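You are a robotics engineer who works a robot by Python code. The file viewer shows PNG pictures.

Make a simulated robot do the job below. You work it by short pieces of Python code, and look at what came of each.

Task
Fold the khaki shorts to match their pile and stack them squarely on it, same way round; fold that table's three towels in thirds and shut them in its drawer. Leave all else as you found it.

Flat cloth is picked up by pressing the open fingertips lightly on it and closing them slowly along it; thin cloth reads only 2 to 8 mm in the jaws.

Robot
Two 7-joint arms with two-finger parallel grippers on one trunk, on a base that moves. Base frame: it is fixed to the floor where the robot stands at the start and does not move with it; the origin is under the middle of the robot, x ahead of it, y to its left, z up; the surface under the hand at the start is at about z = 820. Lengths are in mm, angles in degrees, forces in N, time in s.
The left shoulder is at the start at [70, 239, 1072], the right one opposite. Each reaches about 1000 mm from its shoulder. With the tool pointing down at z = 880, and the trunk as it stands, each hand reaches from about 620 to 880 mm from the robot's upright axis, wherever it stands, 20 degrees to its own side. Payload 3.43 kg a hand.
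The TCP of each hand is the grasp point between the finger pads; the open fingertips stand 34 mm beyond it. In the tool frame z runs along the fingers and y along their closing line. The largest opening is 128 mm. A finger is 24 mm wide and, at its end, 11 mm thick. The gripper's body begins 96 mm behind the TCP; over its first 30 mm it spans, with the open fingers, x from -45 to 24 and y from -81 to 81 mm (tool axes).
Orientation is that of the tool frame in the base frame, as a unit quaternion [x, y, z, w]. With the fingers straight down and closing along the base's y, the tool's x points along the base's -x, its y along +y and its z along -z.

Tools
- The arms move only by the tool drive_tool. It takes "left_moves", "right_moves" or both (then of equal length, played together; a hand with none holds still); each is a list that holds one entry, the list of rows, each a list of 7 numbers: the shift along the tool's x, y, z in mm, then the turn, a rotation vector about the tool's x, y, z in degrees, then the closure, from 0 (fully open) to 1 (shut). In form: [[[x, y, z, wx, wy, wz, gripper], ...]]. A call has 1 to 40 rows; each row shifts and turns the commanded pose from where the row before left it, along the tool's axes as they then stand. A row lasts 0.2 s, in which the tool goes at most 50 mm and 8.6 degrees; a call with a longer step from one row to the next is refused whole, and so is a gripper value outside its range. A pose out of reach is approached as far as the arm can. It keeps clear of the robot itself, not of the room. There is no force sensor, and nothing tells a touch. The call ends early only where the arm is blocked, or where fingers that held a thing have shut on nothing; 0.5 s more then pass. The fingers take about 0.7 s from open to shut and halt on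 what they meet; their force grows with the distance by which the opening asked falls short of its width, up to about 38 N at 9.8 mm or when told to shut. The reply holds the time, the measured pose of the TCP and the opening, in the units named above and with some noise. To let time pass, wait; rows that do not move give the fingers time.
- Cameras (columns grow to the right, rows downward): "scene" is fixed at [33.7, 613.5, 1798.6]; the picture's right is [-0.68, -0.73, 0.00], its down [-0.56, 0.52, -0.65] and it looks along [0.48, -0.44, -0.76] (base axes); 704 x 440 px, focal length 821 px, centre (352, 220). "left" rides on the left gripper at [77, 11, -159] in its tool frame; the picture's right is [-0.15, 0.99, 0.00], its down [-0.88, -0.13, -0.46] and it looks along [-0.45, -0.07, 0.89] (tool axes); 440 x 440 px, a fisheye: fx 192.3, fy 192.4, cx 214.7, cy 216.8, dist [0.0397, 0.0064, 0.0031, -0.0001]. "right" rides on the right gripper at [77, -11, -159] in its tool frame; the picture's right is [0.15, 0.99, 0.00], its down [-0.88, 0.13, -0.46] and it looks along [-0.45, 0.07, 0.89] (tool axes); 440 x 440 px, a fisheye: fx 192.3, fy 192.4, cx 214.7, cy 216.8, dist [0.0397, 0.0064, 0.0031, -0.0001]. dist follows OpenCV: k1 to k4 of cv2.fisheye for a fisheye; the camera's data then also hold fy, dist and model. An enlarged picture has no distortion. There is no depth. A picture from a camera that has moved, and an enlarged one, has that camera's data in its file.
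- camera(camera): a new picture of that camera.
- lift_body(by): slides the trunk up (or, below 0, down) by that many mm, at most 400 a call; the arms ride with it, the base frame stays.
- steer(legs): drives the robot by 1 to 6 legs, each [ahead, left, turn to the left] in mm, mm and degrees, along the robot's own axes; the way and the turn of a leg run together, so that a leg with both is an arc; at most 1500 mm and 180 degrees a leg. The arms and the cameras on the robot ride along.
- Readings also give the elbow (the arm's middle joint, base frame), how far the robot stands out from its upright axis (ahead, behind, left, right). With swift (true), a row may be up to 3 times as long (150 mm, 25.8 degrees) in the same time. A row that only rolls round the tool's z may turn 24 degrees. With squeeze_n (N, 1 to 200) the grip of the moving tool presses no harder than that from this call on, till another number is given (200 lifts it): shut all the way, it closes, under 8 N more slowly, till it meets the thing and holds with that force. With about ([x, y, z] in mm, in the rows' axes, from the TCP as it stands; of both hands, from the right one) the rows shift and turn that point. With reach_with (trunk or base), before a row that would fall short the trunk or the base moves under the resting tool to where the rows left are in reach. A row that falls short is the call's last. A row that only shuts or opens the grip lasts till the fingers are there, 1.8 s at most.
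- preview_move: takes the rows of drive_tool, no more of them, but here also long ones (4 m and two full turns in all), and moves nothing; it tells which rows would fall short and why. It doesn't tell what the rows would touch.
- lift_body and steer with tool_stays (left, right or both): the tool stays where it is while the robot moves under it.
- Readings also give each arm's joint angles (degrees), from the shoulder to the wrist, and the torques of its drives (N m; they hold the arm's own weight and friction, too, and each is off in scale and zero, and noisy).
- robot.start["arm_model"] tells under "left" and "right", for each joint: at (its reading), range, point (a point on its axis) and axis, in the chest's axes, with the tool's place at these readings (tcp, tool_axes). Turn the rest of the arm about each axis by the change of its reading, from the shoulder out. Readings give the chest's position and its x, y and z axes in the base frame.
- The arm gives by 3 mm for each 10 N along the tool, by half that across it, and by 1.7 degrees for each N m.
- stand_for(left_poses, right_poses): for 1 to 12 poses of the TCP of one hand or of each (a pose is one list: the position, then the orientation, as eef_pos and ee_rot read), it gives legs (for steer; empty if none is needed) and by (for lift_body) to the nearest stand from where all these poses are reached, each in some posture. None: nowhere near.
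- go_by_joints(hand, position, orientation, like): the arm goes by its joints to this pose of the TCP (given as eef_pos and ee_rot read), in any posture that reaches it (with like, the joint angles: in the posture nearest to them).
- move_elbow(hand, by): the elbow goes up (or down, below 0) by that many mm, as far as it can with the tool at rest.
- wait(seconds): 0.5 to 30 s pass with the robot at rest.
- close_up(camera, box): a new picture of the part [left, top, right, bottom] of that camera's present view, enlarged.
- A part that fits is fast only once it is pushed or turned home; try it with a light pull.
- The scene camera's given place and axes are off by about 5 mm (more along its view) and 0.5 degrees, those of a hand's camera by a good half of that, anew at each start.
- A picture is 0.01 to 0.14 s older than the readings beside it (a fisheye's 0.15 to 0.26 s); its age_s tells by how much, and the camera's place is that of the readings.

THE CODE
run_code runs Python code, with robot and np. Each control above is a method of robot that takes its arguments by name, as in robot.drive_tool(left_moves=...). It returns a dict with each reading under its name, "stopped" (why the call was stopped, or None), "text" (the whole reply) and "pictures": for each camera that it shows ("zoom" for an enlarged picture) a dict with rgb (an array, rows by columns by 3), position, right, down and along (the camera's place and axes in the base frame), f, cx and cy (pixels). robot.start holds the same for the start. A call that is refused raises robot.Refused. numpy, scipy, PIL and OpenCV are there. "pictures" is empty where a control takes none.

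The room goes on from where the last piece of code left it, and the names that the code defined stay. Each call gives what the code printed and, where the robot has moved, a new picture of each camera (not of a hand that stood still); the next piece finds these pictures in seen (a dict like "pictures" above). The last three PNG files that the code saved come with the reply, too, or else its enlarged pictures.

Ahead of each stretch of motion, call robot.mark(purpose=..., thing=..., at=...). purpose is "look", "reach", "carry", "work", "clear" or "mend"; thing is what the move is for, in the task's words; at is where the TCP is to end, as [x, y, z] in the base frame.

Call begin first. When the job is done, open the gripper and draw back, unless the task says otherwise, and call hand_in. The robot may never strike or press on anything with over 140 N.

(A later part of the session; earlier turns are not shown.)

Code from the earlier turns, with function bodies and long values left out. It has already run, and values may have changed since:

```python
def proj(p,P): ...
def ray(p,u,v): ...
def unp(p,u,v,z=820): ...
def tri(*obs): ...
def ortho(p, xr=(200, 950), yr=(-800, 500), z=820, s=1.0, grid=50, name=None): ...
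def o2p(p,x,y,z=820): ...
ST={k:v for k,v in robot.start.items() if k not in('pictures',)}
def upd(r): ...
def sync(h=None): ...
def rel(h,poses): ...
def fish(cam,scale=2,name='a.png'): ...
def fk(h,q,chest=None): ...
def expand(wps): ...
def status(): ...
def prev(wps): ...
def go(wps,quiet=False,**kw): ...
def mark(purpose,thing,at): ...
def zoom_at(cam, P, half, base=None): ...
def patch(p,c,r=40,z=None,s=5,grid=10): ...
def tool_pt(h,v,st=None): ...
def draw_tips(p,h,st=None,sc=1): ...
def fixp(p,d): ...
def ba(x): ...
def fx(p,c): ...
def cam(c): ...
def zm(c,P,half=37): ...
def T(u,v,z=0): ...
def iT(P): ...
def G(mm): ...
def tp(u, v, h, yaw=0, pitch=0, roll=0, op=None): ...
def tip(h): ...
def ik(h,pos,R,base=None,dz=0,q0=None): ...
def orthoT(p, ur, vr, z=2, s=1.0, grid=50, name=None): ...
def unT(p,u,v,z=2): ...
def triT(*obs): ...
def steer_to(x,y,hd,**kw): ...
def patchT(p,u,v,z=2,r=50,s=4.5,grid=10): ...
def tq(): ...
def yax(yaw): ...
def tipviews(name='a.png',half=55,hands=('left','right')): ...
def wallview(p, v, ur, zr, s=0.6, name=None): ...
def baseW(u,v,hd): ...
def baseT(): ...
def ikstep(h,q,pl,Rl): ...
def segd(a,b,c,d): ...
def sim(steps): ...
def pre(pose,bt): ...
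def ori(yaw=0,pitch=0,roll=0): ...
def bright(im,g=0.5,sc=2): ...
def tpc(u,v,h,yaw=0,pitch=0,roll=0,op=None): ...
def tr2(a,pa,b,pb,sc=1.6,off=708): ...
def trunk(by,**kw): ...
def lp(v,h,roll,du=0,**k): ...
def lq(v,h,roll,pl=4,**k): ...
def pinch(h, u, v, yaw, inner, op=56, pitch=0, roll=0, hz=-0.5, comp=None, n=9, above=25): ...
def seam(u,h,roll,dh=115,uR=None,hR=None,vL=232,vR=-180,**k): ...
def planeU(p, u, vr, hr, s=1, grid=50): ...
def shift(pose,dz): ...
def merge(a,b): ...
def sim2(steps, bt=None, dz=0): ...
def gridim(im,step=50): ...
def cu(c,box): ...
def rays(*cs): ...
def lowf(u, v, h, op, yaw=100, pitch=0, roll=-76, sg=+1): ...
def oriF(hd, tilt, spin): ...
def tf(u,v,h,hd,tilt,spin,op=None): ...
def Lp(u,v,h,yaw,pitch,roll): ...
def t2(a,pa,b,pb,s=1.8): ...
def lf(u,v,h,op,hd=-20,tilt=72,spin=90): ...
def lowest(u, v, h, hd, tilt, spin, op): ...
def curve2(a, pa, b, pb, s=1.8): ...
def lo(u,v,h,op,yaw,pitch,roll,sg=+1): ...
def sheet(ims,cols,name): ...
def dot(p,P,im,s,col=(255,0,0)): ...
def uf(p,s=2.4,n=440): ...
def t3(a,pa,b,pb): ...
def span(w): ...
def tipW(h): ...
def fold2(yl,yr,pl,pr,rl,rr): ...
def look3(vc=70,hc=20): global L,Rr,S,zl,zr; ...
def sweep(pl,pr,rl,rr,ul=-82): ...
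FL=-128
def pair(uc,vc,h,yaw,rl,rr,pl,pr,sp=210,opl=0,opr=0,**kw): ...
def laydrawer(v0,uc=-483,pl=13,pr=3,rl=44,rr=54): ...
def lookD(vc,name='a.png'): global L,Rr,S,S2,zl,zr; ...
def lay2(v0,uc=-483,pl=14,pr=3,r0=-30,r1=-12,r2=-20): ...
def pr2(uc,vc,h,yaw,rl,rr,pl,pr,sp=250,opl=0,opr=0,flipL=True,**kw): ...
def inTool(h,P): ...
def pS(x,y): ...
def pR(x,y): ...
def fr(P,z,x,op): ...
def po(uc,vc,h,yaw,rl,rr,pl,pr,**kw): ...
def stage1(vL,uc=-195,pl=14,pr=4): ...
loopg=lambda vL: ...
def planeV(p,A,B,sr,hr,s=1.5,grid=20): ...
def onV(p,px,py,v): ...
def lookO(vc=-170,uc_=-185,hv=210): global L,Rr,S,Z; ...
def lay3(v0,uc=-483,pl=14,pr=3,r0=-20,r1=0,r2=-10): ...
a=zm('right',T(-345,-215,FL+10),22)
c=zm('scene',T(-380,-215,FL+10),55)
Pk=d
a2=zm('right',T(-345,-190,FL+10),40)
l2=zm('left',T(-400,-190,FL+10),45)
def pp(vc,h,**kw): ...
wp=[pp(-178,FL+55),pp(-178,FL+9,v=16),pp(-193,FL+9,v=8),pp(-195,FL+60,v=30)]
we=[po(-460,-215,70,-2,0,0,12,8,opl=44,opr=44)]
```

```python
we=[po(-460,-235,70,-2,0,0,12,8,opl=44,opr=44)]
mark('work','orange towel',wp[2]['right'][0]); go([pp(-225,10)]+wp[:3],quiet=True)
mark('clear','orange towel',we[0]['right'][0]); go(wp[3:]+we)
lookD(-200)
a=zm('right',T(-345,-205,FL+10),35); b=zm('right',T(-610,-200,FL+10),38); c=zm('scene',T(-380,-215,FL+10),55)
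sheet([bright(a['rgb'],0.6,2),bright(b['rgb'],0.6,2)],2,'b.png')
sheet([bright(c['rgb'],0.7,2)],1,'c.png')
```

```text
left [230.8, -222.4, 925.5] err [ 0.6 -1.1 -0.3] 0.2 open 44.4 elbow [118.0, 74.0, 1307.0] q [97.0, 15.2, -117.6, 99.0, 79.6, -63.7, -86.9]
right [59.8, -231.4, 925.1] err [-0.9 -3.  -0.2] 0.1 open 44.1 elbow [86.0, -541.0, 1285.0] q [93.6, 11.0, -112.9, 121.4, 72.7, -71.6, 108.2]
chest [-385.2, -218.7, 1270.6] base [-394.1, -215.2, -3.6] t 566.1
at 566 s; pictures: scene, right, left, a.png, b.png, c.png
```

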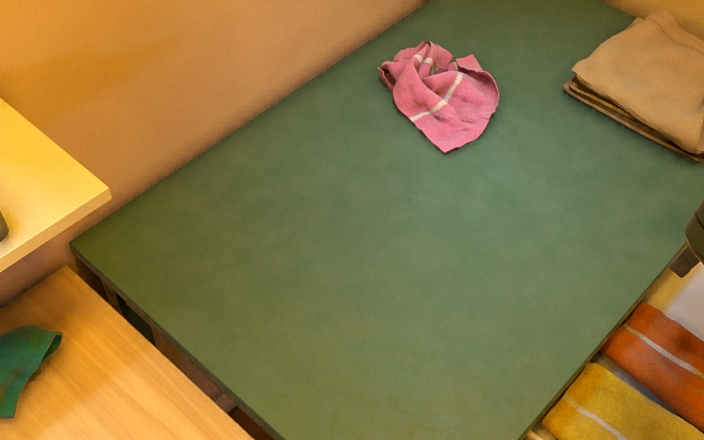

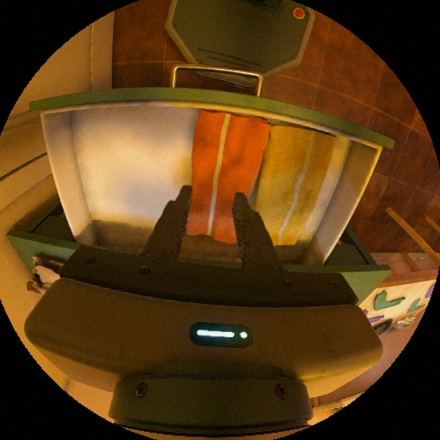

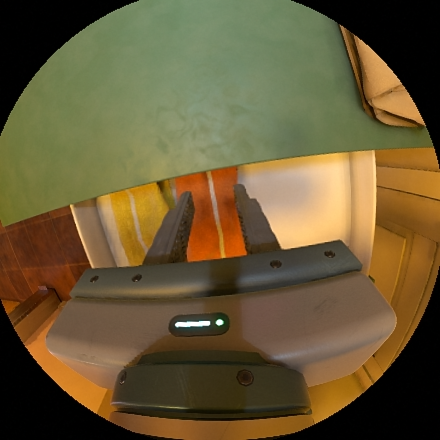

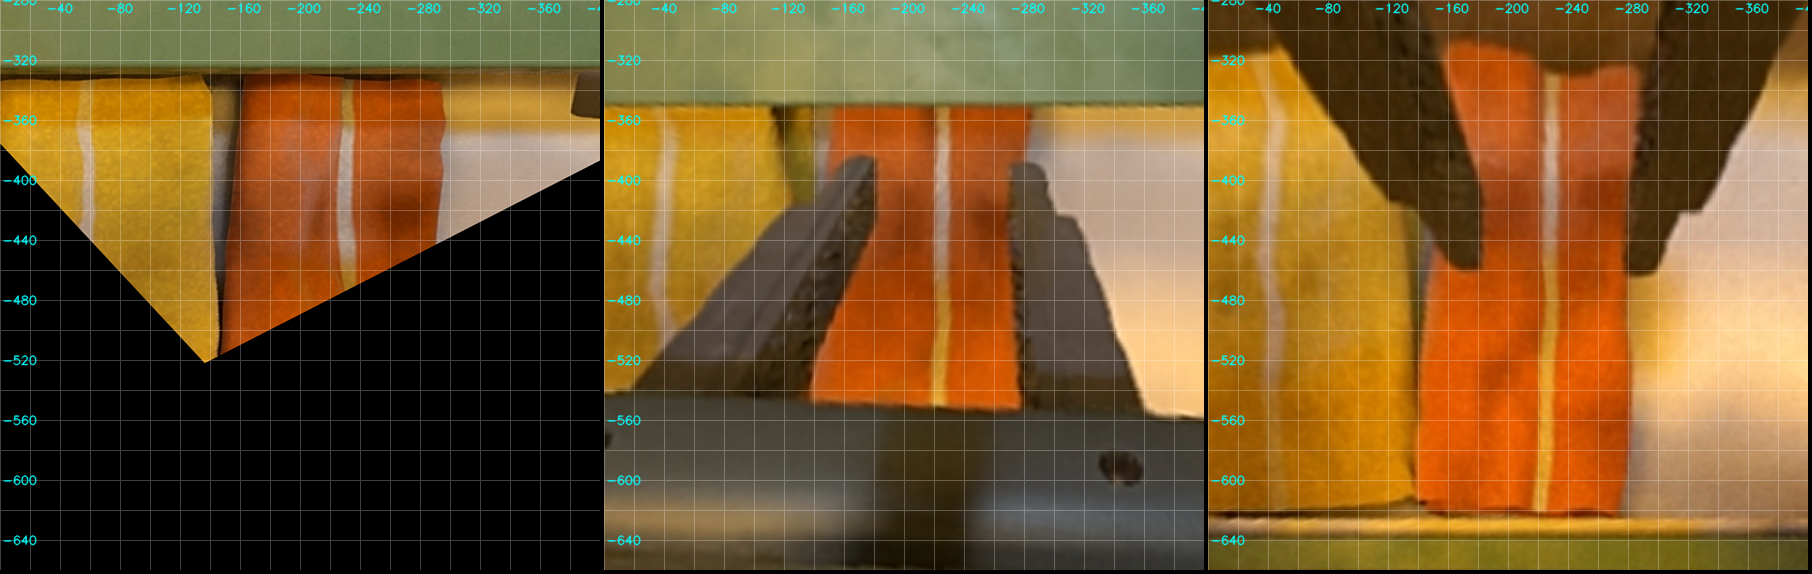

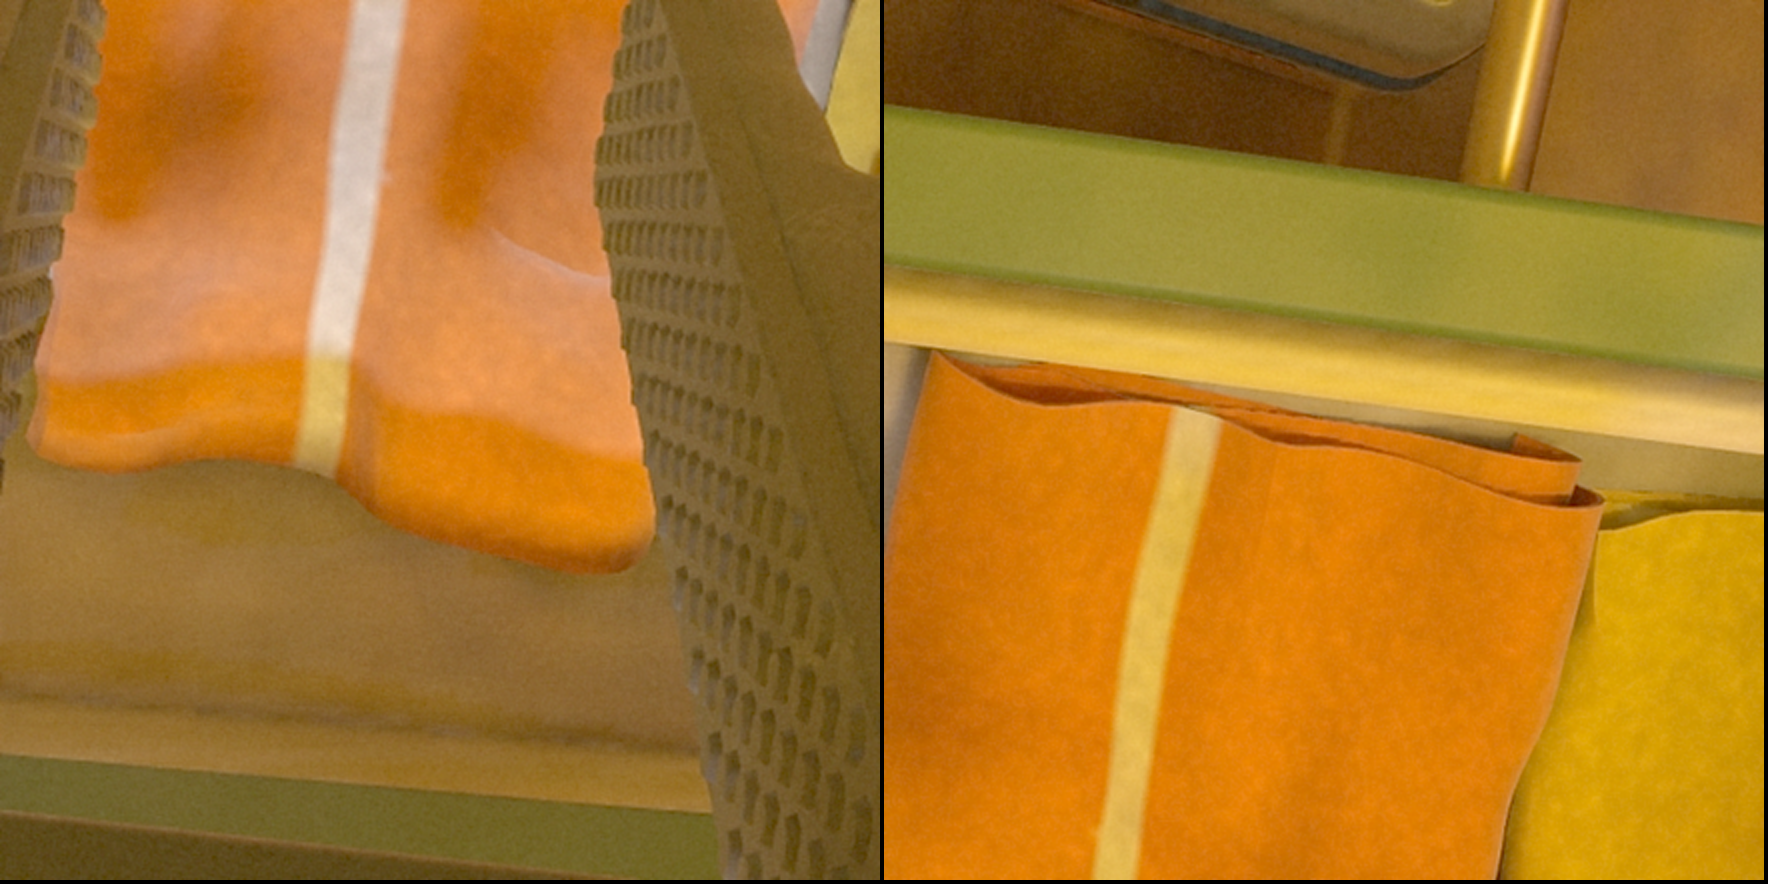

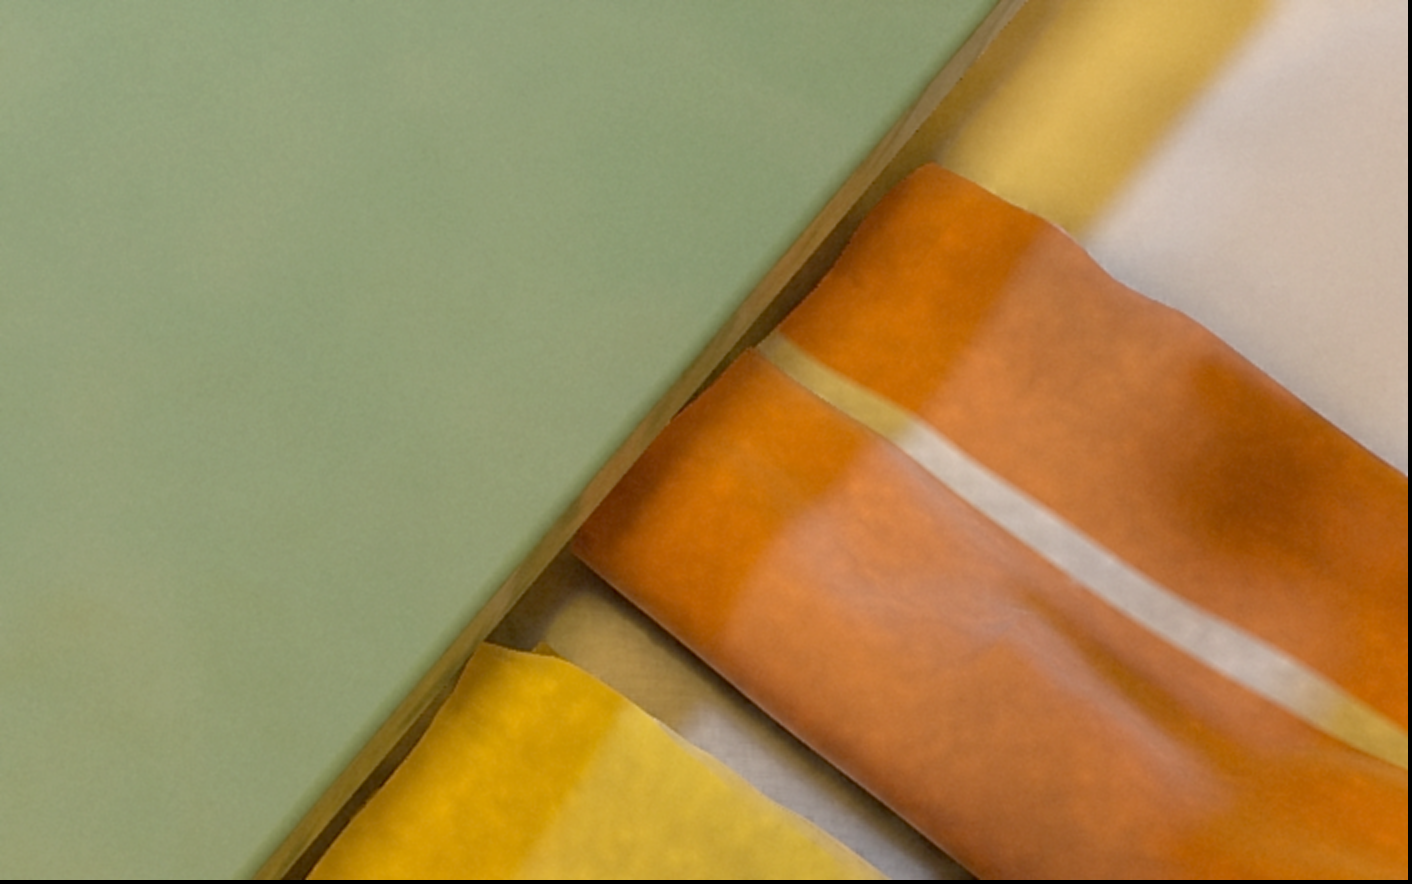

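```python
print({k:v for k,v in ST.items() if k not in('pictures','text')})
print(ST['text'] if 'text' in ST else '')
Rr=cam('right')
z=fx(robot.close_up(camera='right',box=[140,0,340,110])['pictures']['zoom'],'right')
sheet([bright(z['rgb'],0.5,2),bright(Rr['rgb'],0.6,2)],2,'b.png')
```

```text
{'stopped': None, 'clock': 566.1, 'left_eef_pos': [230.8, -222.4, 925.5], 'left_ee_rot': [0.994, 0.019, 0.104, -0.002], 'left_opening': 44.4, 'left_joint angles': [97.0, 15.2, -117.6, 99.0, 79.6, -63.7, -86.9], 'left_joint torques': [26.29, 0.92, 9.91, -0.48, -0.2, -0.19, 0.35], 'left_elbow': [118.0, 74.0, 1307.0], 'right_eef_pos': [59.8, -231.4, 925.1], 'right_ee_rot': [-0.021, 0.997, 0.001, 0.07], 'right_opening': 44.1, 'right_joint angles': [93.6, 11.0, -112.9, 121.4, 72.7, -71.6, 108.2], 'right_joint torques': [34.56, -1.1, 12.86, 1.1, -0.21, 0.1, -0.06], 'right_elbow': [86.0, -541.0, 1285.0], 'trunk travel left (down, up)': [-751.0, 189.0], 'robot x, y, heading': [-394.1, -215.2, -3.6], 'stands out': [680.0, 300.0, 400.0, 370.0], 'chest position': [-385.2, -218.7, 1270.6], 'chest axes': [[0.9981, -0.0619, -0.0048], [0.0619, 0.9981, -0.0004], [0.0048, 0.0002, 1.0]], 'arm_model': {'left': {'at': [122.04, 57.43, -106.36, 101.45, 108.61, -97.51, 42.8], 'range': [[-66.0, 170.0], [-23.0, 147.0], [-147.0, 147.0], [2.0, 144.0], [-164.0, 164.0], [-115.0, 115.0], [-172.0, 172.0]], 'point': [[65.8, 162.1, 0.8], [65.8, 238.3, 0.9], [124.4, 346.6, 37.9], [288.1, 582.3, 130.7], [386.4, 533.3, 155.4], [552.8, 379.1, 185.6], [553.0, 379.3, 130.6]], 'axis': [[0.0, -1.0, -0.0011], [-0.5338, -0.0009, 0.8456], [-0.4552, -0.8424, -0.2883], [0.3116, 0.1526, -0.9379], [-0.7272, 0.6737, -0.1319], [-0.6791, -0.734, -0.0048], [-0.0041, -0.0027, 1.0]], 'slides': [False, False, False, False, False, False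, False], 'tcp': [553.8, 379.8, -50.4], 'tool_axes': [[-1.0, -0.0004, -0.0041], [-0.0004, 1.0, 0.0027], [0.0041, 0.0027, -1.0]]}, 'right': {'at': [101.47, 26.97, -80.39, 124.91, 106.78, -96.06, 99.69], 'range': [[-66.0, 170.0], [-23.0, 147.0], [-147.0, 147.0], [2.0, 144.0], [-164.0, 164.0], [-115.0, 115.0], [-172.0, 172.0]], 'point': [[65.8, -164.4, 0.4], [65.8, -240.6, 0.4], [178.0, -298.9, 23.5], [452.9, -406.3, 85.9], [465.7, -296.5, 106.9], [427.3, -72.2, 131.2], [427.6, -72.1, 76.2]], 'axis': [[0.0, -1.0, -0.0011], [0.2027, 0.0011, -0.9792], [0.8727, -0.4538, 0.1801], [-0.274, -0.1498, 0.95], [-0.1681, 0.9801, 0.1061], [0.9857, 0.1683, 0.007], [0.0068, 0.0017, -1.0]], 'slides': [False, False, False, False, False, False, False], 'tcp': [428.9, -71.8, -104.8], 'tool_axes': [[-1.0, 0.0001, -0.0068], [0.0001, 1.0, 0.0017], [0.0068, 0.0017, -1.0]]}}, "right joints allow a turn about the tool's z of": [70.0, -290.0], "left joints allow a turn about the tool's z of": [80.0, -290.0]}
clock: 566.1
left_eef_pos: [230.8, -222.4, 925.5]
left_ee_rot: [0.994, 0.019, 0.104, -0.002]
left_opening: 44.4
left_joint angles: [97.0, 15.2, -117.6, 99.0, 79.6, -63.7, -86.9]
left_joint torques: [26.29, 0.92, 9.91, -0.48, -0.2, -0.19, 0.35]
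left_elbow: [118.0, 74.0, 1307.0]
right_eef_pos: [59.8, -231.4, 925.1]
right_ee_rot: [-0.021, 0.997, 0.001, 0.07]
right_opening: 44.1
right_joint angles: [93.6, 11.0, -112.9, 121.4, 72.7, -71.6, 108.2]
right_joint torques: [34.56, -1.1, 12.86, 1.1, -0.21, 0.1, -0.06]
right_elbow: [86.0, -541.0, 1285.0]
left joints allow a turn about the tool's z of: [80.0, -290.0]
right joints allow a turn about the tool's z of: [70.0, -290.0]
trunk travel left (down, up): [-751.0, 189.0]
robot x, y, heading: [-394.1, -215.2, -3.6]
stands out: [680.0, 300.0, 400.0, 370.0]
chest position: [-385.2, -218.7, 1270.6]
chest axes: [[0.9981, -0.0619, -0.0048], [0.0619, 0.9981, -0.0004], [0.0048, 0.0002, 1.0]]
at 566 s; pictures: b.png
```

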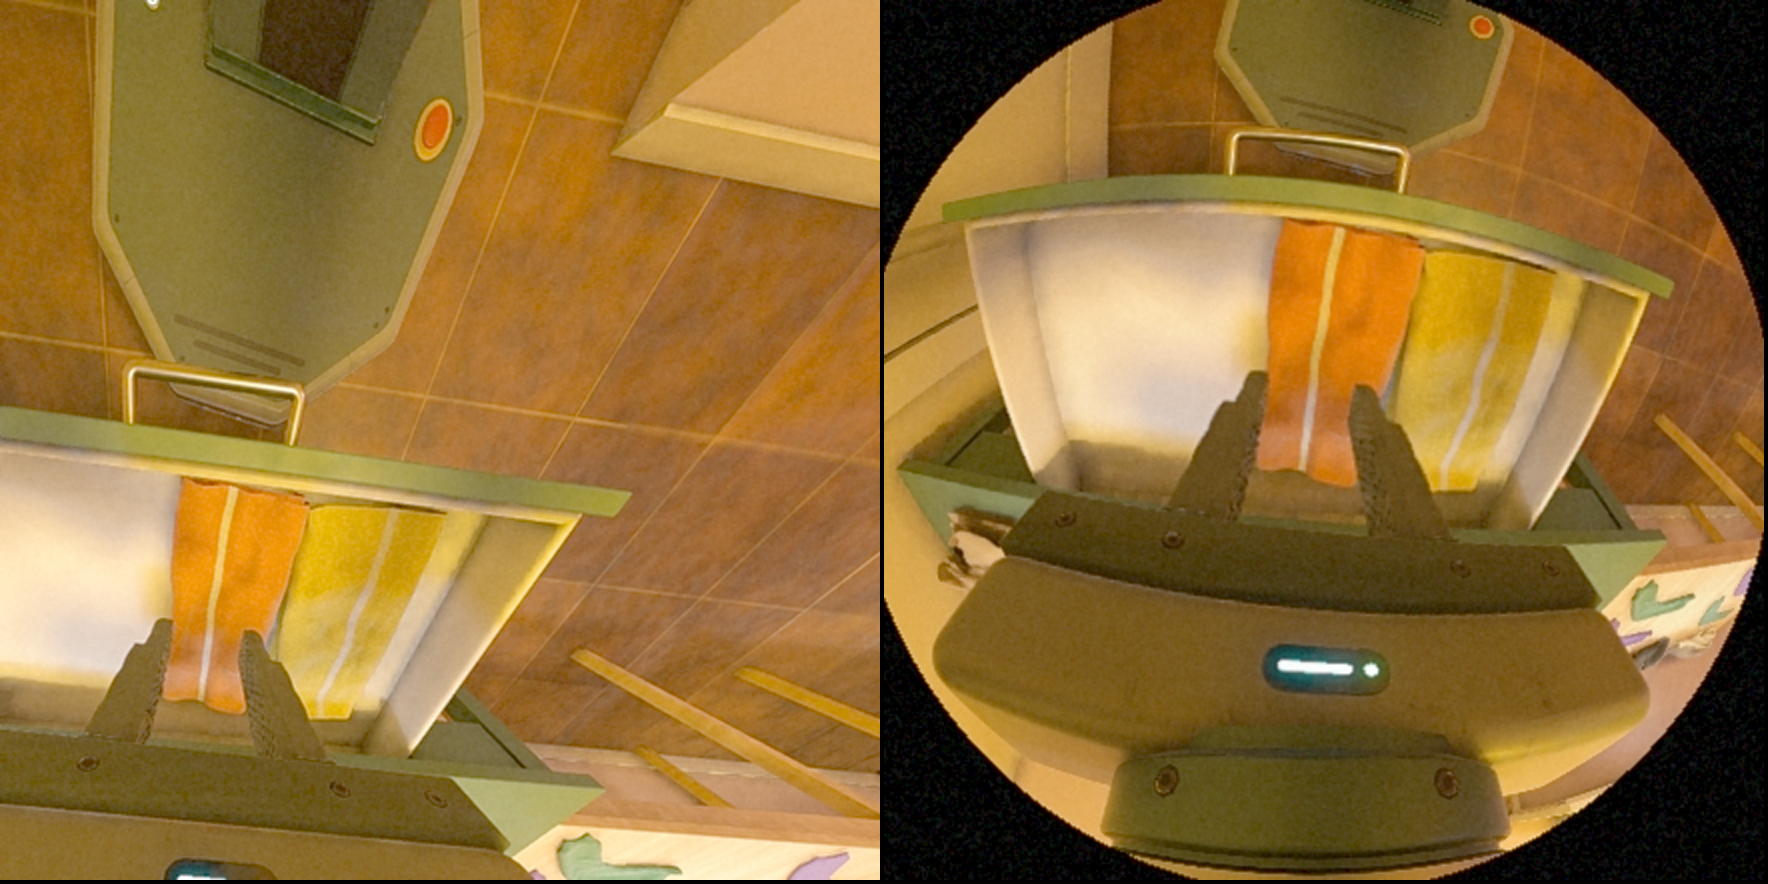

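```python
print([unT(Pk,x/2,y/2,3).round().tolist() for x,y in ((750,852),(680,790),(612,720),(560,665),(840,815),(940,770),(985,735))])
for bt in ((-862,-60,26),(-865,-70,30)):
    d_,c_=pinch('right',58,-228,0,-1,op=48,pitch=10,hz=-2,n=8,above=25)
    sim([('base',bt),('arms',[{'right':tp(-200,-130,130,10,10,0,48)},{'right':tp(20,-228,120,0,14,0,48)}]+d_+c_)])
```

```text
[[50.0, -234.0, 3.0], [80.0, -240.0, 3.0], [112.0, -249.0, 3.0], [138.0, -257.0, 3.0], [41.0, -263.0, 3.0], [31.0, -296.0, 3.0], [31.0, -317.0, 3.0]]
base (-862, -60, 26) {'left': array([-317.8,  243.3,   72.5]), 'right': array([-463.6,  152.2,   71.7])}
  gap 37 vmin -516 | r e0 q[107, 58, -121, 117, 81, -69, 76] el[-318, -451, 504]
  gap 239 vmin -522 | r e0 q[100, 54, -119, 75, 91, -62, 47] el[-303, -425, 481]
  gap 348 vmin -470 | r e0 q[87, 44, -116, 51, 101, -59, 32] el[-278, -355, 414]
  gap 348 vmin -417 | r e0 q[84, 43, -115, 48, 102, -57, 31] el[-278, -346, 397]
  gap 348 vmin -423 | r e0 q[84, 45, -115, 48, 102, -57, 29] el[-280, -359, 397]
  gap 348 vmin -423 | r e0 q[84, 45, -115, 48, 102, -57, 29] el[-280, -359, 397]
base (-865, -70, 30) {'left': array([-343.4,  270.4,   72.5]), 'right': array([-482.5,  169.3,   71.7])}
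  gap 41 vmin -519 | r e0 q[108, 62, -122, 119, 80, -70, 78] el[-311, -454, 499]
  gap 271 vmin -526 | r e0 q[102, 59, -121, 77, 90, -63, 49] el[-297, -432, 482]
  gap 348 vmin -477 | r e0 q[88, 50, -118, 55, 101, -58, 34] el[-271, -364, 422]
  gap 348 vmin -426 | r e0 q[85, 48, -118, 52, 102, -55, 33] el[-270, -355, 405]
  gap 348 vmin -432 | r e0 q[85, 50, -117, 52, 102, -55, 32] el[-273, -367, 406]
  gap 348 vmin -432 | r e0 q[85, 50, -117, 52, 102, -55, 32] el[-273, -367, 406]
at 566 s; pictures: none, as the robot has not moved
```

```python
bt=(-862,-75,21)
d_,c_=pinch('right',68,-240,-15,-1,op=48,pitch=10,hz=-2,n=8,above=25)
wa=[{'right':tp(-250,-90,110,8,10,0,48)},{'right':tp(35,-232,105,-15,12,0,48)}]
sim([('base',bt),('arms',wa+d_+c_)])
```

```text
base (-862, -75, 21) {'left': array([-293.2,  179.9,   72.5]), 'right': array([-446.4,  101.8,   71.7])}
  gap 24 vmin -476 | r e0 q[102, 43, -118, 118, 78, -69, 90] el[-305, -412, 500]
  gap 117 vmin -500 | r e0 q[95, 40, -115, 60, 94, -66, 56] el[-296, -391, 461]
  gap 348 vmin -429 | r e0 q[83, 31, -111, 35, 101, -64, 41] el[-286, -325, 391]
  gap 340 vmin -385 | r e0 q[80, 29, -111, 31, 101, -62, 38] el[-288, -312, 371]
  gap 343 vmin -400 | r e0 q[81, 33, -111, 35, 101, -61, 39] el[-290, -336, 377]
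  gap 348 vmin -400 | r e0 q[81, 33, -111, 35, 101, -61, 39] el[-290, -336, 377]
at 566 s; pictures: none, as the robot has not moved
```

```python
bt=(-874,-70,25)
wa=[{'right':tp(-300,-70,110,10,10,0,48)},{'right':tp(35,-232,105,-15,12,0,48)}]
sim([('base',bt),('arms',wa+d_+c_)])
mark('reach','pink towel',wa[-1]['right'][0])
r=steer_to(*baseW(*bt)); print(baseT())
if not r['stopped'] and prev(wa):
    go(wa)
    Rr=cam('right'); zr=zm('right',T(110,-300,10),75); Z=zm('scene',T(120,-320,10),75)
    sheet([bright(zr['rgb'],0.9,2),orthoT(Rr,(-20,300),(-500,-180),z=3,s=2.75,grid=20)],2,'b.png')
```

```text
base (-874, -70, 25) {'left': array([-324.5,  223.8,   72.5]), 'right': array([-471.9,  135.2,   71.7])}
  gap 39 vmin -455 | r e0 q[102, 46, -119, 126, 75, -70, 98] el[-302, -390, 500]
  gap 132 vmin -500 | r e0 q[96, 46, -117, 61, 95, -66, 56] el[-297, -386, 464]
  gap 348 vmin -425 | r e0 q[84, 37, -113, 37, 102, -63, 40] el[-286, -322, 395]
  gap 348 vmin -383 | r e0 q[81, 35, -112, 33, 103, -61, 38] el[-287, -309, 375]
  gap 348 vmin -396 | r e0 q[81, 38, -113, 36, 102, -60, 39] el[-289, -332, 381]
  gap 348 vmin -396 | r e0 q[81, 38, -113, 36, 102, -60, 39] el[-289, -332, 381]
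left [250.1, 243.9, 925.1] err [0. 0. 0.] 0.0 open 44.4 elbow [-7.0, 429.0, 1307.0] q [97.0, 15.2, -117.6, 98.9, 79.6, -63.7, -86.9]
right [112.3, 142.8, 925.0] err [0. 0. 0.] 0.0 open 44.1 elbow [303.0, -102.0, 1285.0] q [93.6, 11.0, -112.9, 121.3, 72.8, -71.6, 108.1]
chest [-267.4, -90.3, 1270.6] base [-270.2, -93.5, 29.7] t 568.6
(np.float64(-870.3), np.float64(-71.9), 25.3)
15 rows: every row is in reach
left [250.6, 242.1, 925.8] err [ 0.5 -1.8  0.7] 0.2 open 44.4 elbow [-7.0, 430.0, 1307.0] q [97.2, 15.3, -117.5, 99.1, 79.7, -63.7, -86.9]
right [637.4, -182.3, 961.4] err [-0.3  0.   0.6] 0.2 open 47.3 elbow [323.0, -370.0, 1289.0] q [96.4, 47.3, -116.6, 63.4, 93.6, -65.4, 57.1]
chest [-266.4, -92.8, 1268.7] base [-270.2, -93.5, 29.7] t 572.8
at 573 s; pictures: scene, right, left, b.png
```

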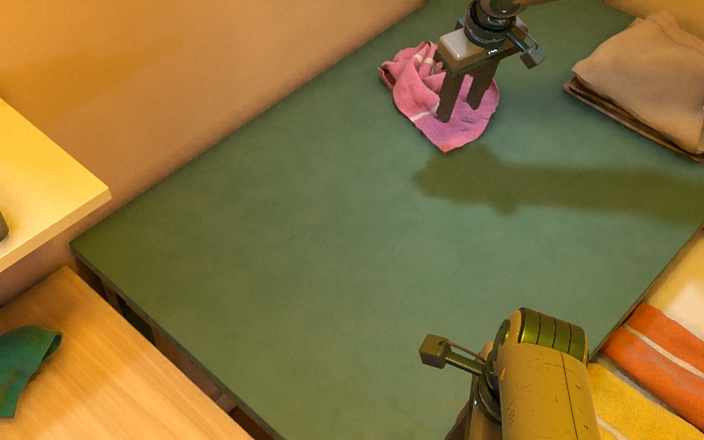

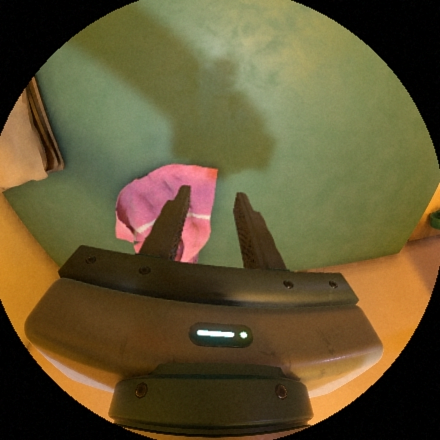

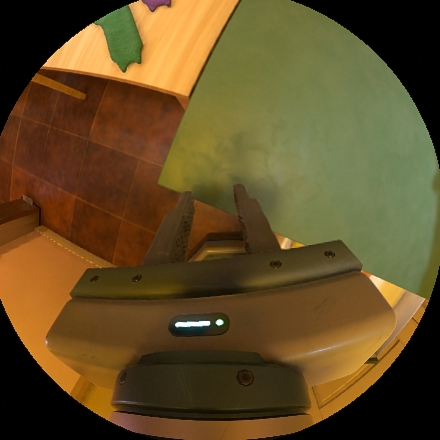

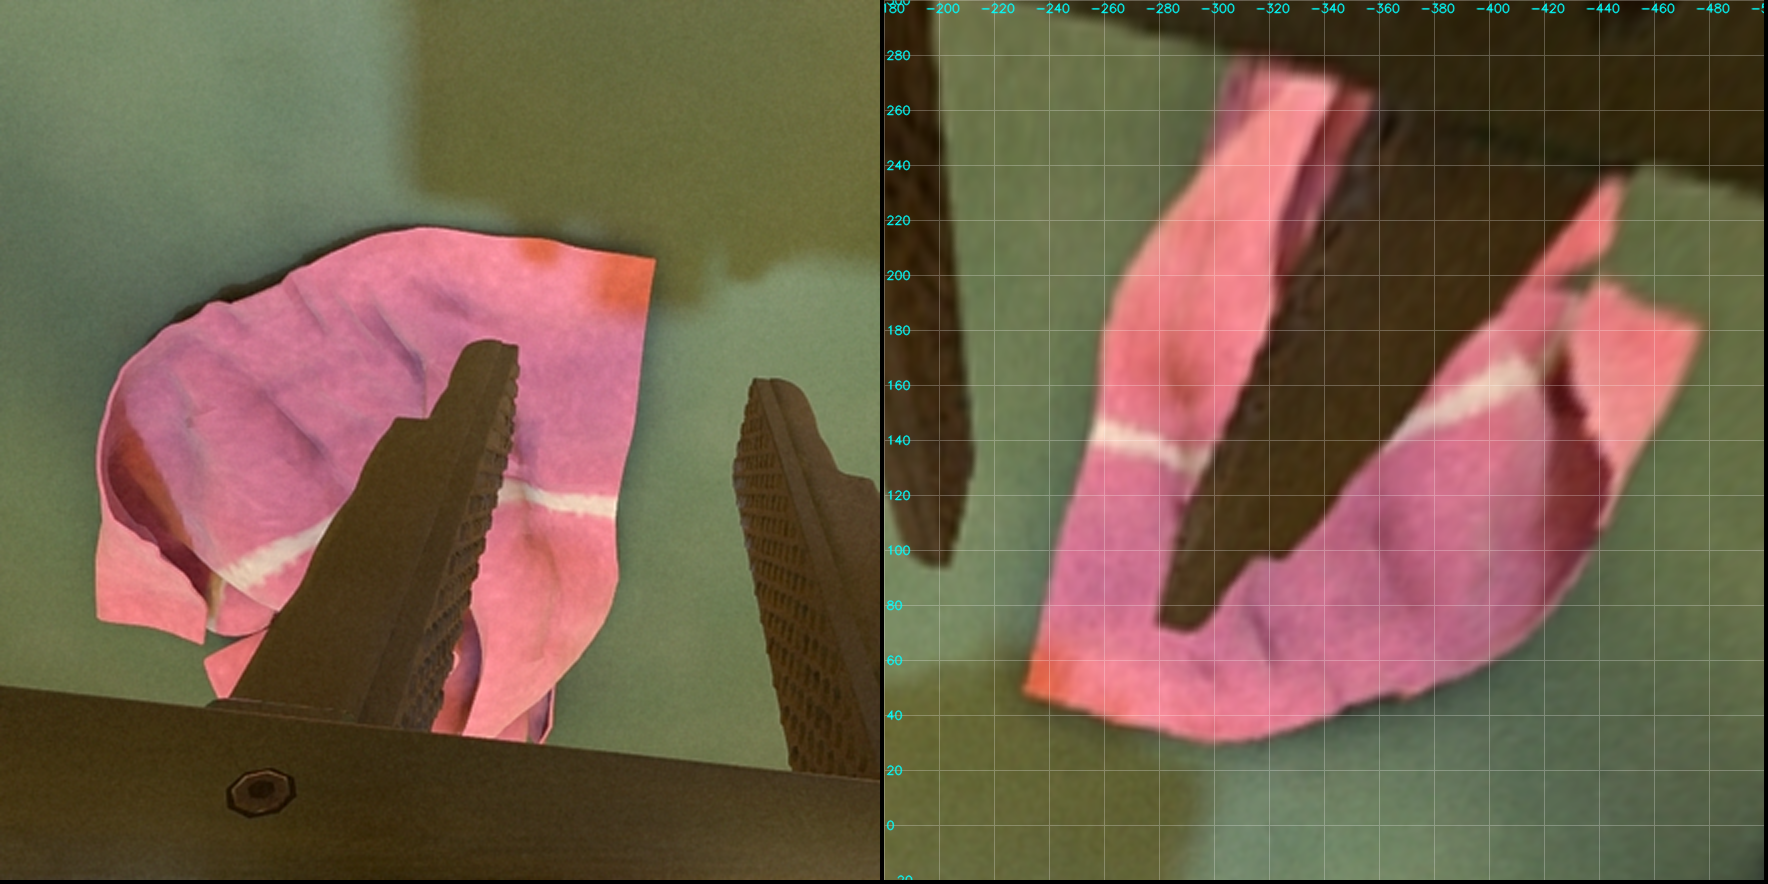

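```python
d_,c_=pinch('right',66,-239,-15,-1,op=48,pitch=10,hz=-2,n=8,above=22)
wu=[{'right':tp(40,-255,45,-15,10,0,0),'v':25}]
if prev(d_+c_+wu):
    mark('reach','pink towel',d_[-1]['right'][0]); go(d_+c_)
    mark('work','pink towel',wu[-1]['right'][0]); go(wu)
    Rr=cam('right'); zr=zm('right',T(40,-255,40),60); Z=zm('scene',T(100,-320,10),80)
    sheet([bright(zr['rgb'],0.9,2)],1,'b.png'); sheet([bright(Z['rgb'],0.9,2)],1,'c.png')
```

```text
16 rows: every row is in reach
left [250.5, 242.2, 925.9] err [ 0.4 -1.7  0.8] 0.2 open 44.4 elbow [-7.0, 429.0, 1307.0] q [97.0, 15.2, -117.6, 99.0, 79.6, -63.7, -86.9]
right [667.3, -204.8, 857.1] err [0.6 2.  3. ] 0.5 open 2.3 elbow [329.0, -320.0, 1211.0] q [82.0, 40.3, -111.8, 40.6, 100.5, -59.9, 41.5]
chest [-267.1, -92.5, 1270.5] base [-270.2, -93.5, 29.7] t 575.5
left [250.5, 242.3, 925.5] err [ 0.4 -1.6  0.4] 0.2 open 44.4 elbow [-7.0, 430.0, 1307.0] q [97.1, 15.3, -117.6, 99.1, 79.6, -63.7, -86.9]
right [645.3, -205.1, 901.3] err [-0.3 -0.   0.7] 0.3 open 2.3 elbow [326.0, -361.0, 1254.0] q [89.7, 46.1, -116.1, 55.9, 96.7, -61.3, 50.9]
chest [-266.5, -92.8, 1269.8] base [-270.2, -93.5, 29.7] t 576.6
at 577 s; pictures: scene, right, b.png, c.png
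```

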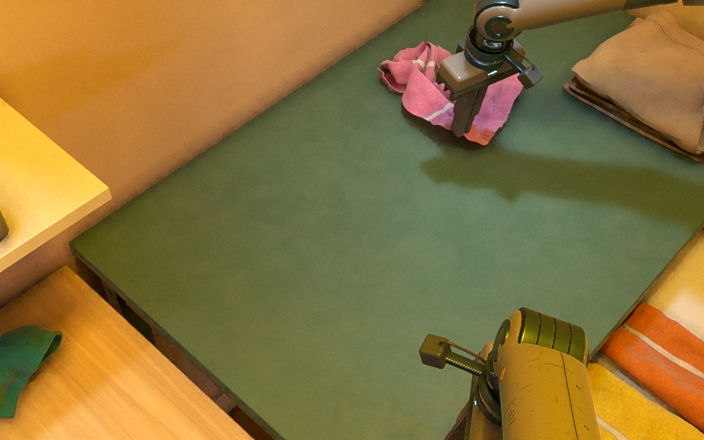

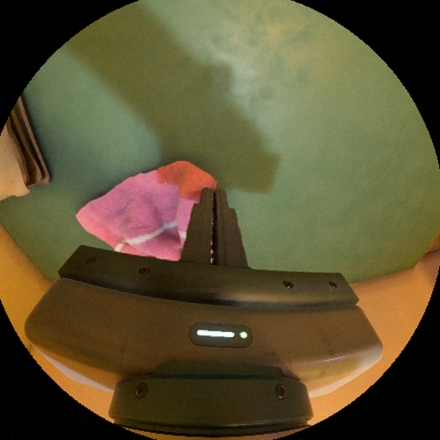

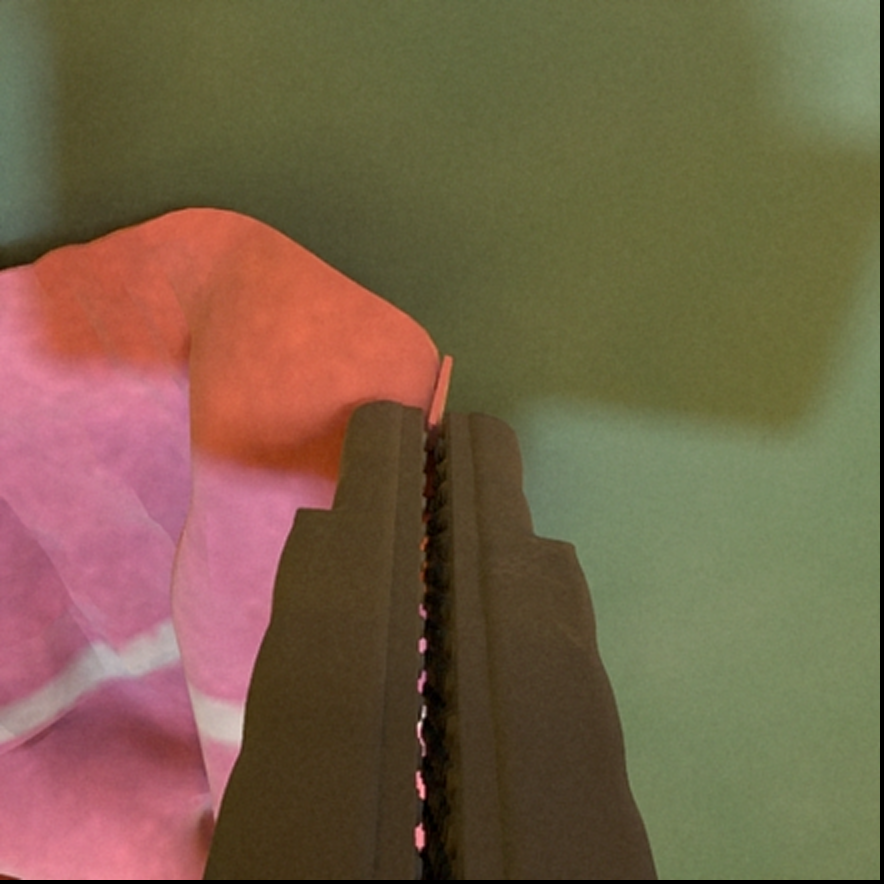

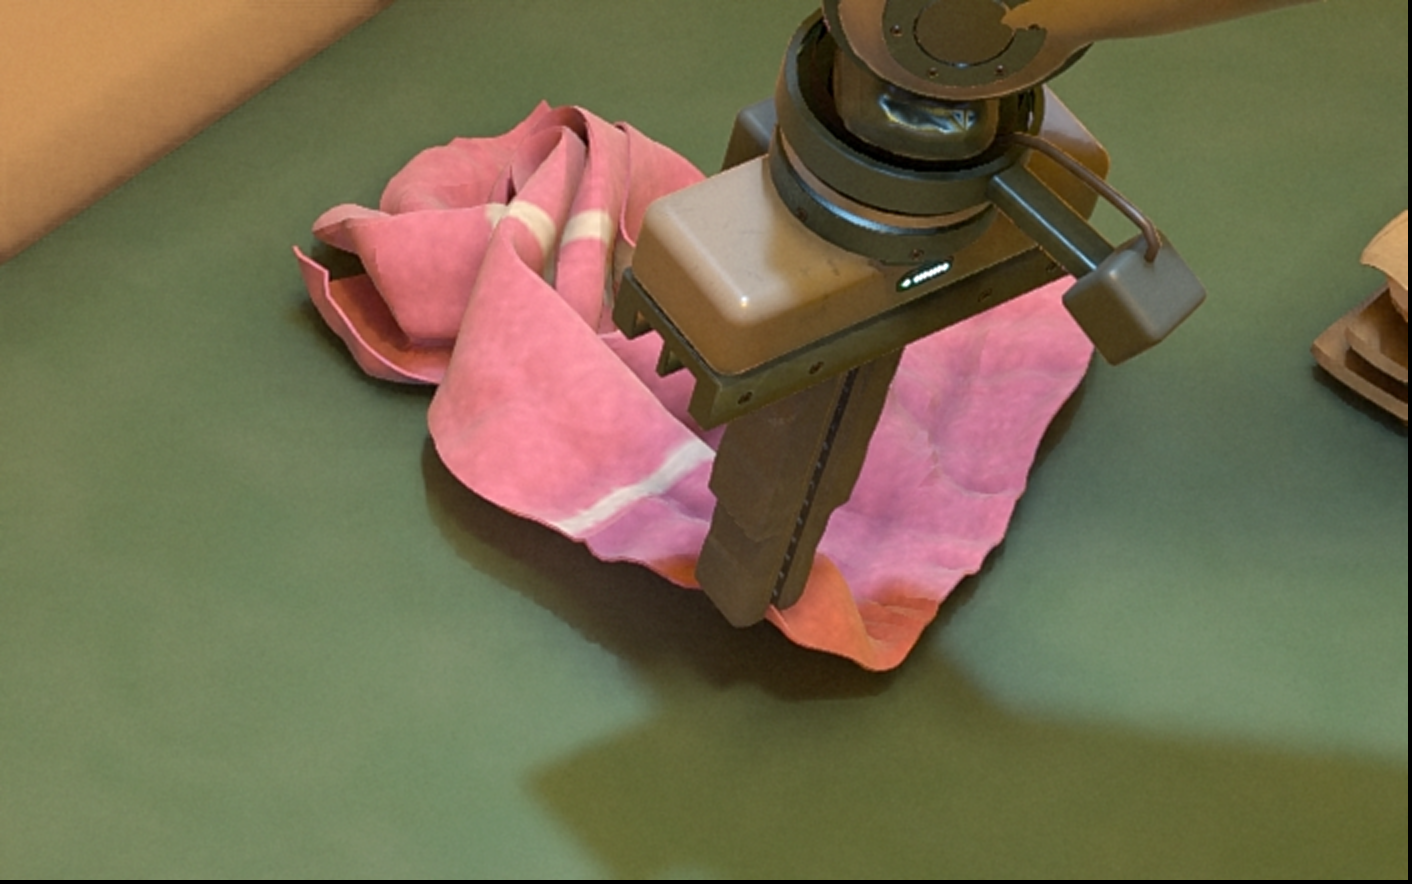

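```python
print(unT(Rr,78,214,4).round())
wg=[{'right':tp(-70,-140,38,0,10,0,0),'v':35},{'right':tp(-200,-85,38,18,8,0,0),'v':35},{'right':tp(-290,-100,38,35,6,0,0),'v':35},{'right':tp(-325,-140,38,48,5,0,0),'v':30}]
sim([('arms',wg)])
if prev(wg):
    mark('work','pink towel',wg[-1]['right'][0]); go(wg)
    Rr=cam('right'); Z=zm('scene',T(-100,-200,10),140)
    sheet([bright(Z['rgb'],0.9,2)],1,'c.png')
    sheet([orthoT(p,(-380,200),(-440,40),z=3,s=1.6,grid=20) for p in (Z,Rr)],2,'a.png')
```

```text
[  66. -491.    4.]
  gap 274 vmin -461 | r e0 q[94, 47, -120, 85, 86, -59, 66] el[-292, -390, 452]
  gap 153 vmin -461 | r e0 q[96, 47, -122, 107, 78, -60, 71] el[-293, -391, 463]
  gap 146 vmin -480 | r e0 q[97, 50, -125, 122, 72, -61, 66] el[-302, -415, 466]
  gap 174 vmin -520 | r e0 q[99, 56, -128, 129, 70, -60, 54] el[-320, -455, 467]
14 rows: every row is in reach
left [250.8, 243.0, 924.9] err [ 0.7 -0.9 -0.2] 0.2 open 44.4 elbow [-7.0, 430.0, 1307.0] q [97.0, 15.2, -117.6, 98.8, 79.7, -63.6, -87.0]
right [275.8, -120.8, 892.9] err [-1.1  1.1 -0. ] 0.2 open 2.3 elbow [300.0, -440.9, 1277.0] q [95.4, 57.1, -123.4, 128.5, 68.7, -62.8, 53.3]
chest [-267.0, -92.3, 1270.2] base [-270.2, -93.5, 29.7] t 580.6
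at 581 s; pictures: scene, right, c.png, a.png
```

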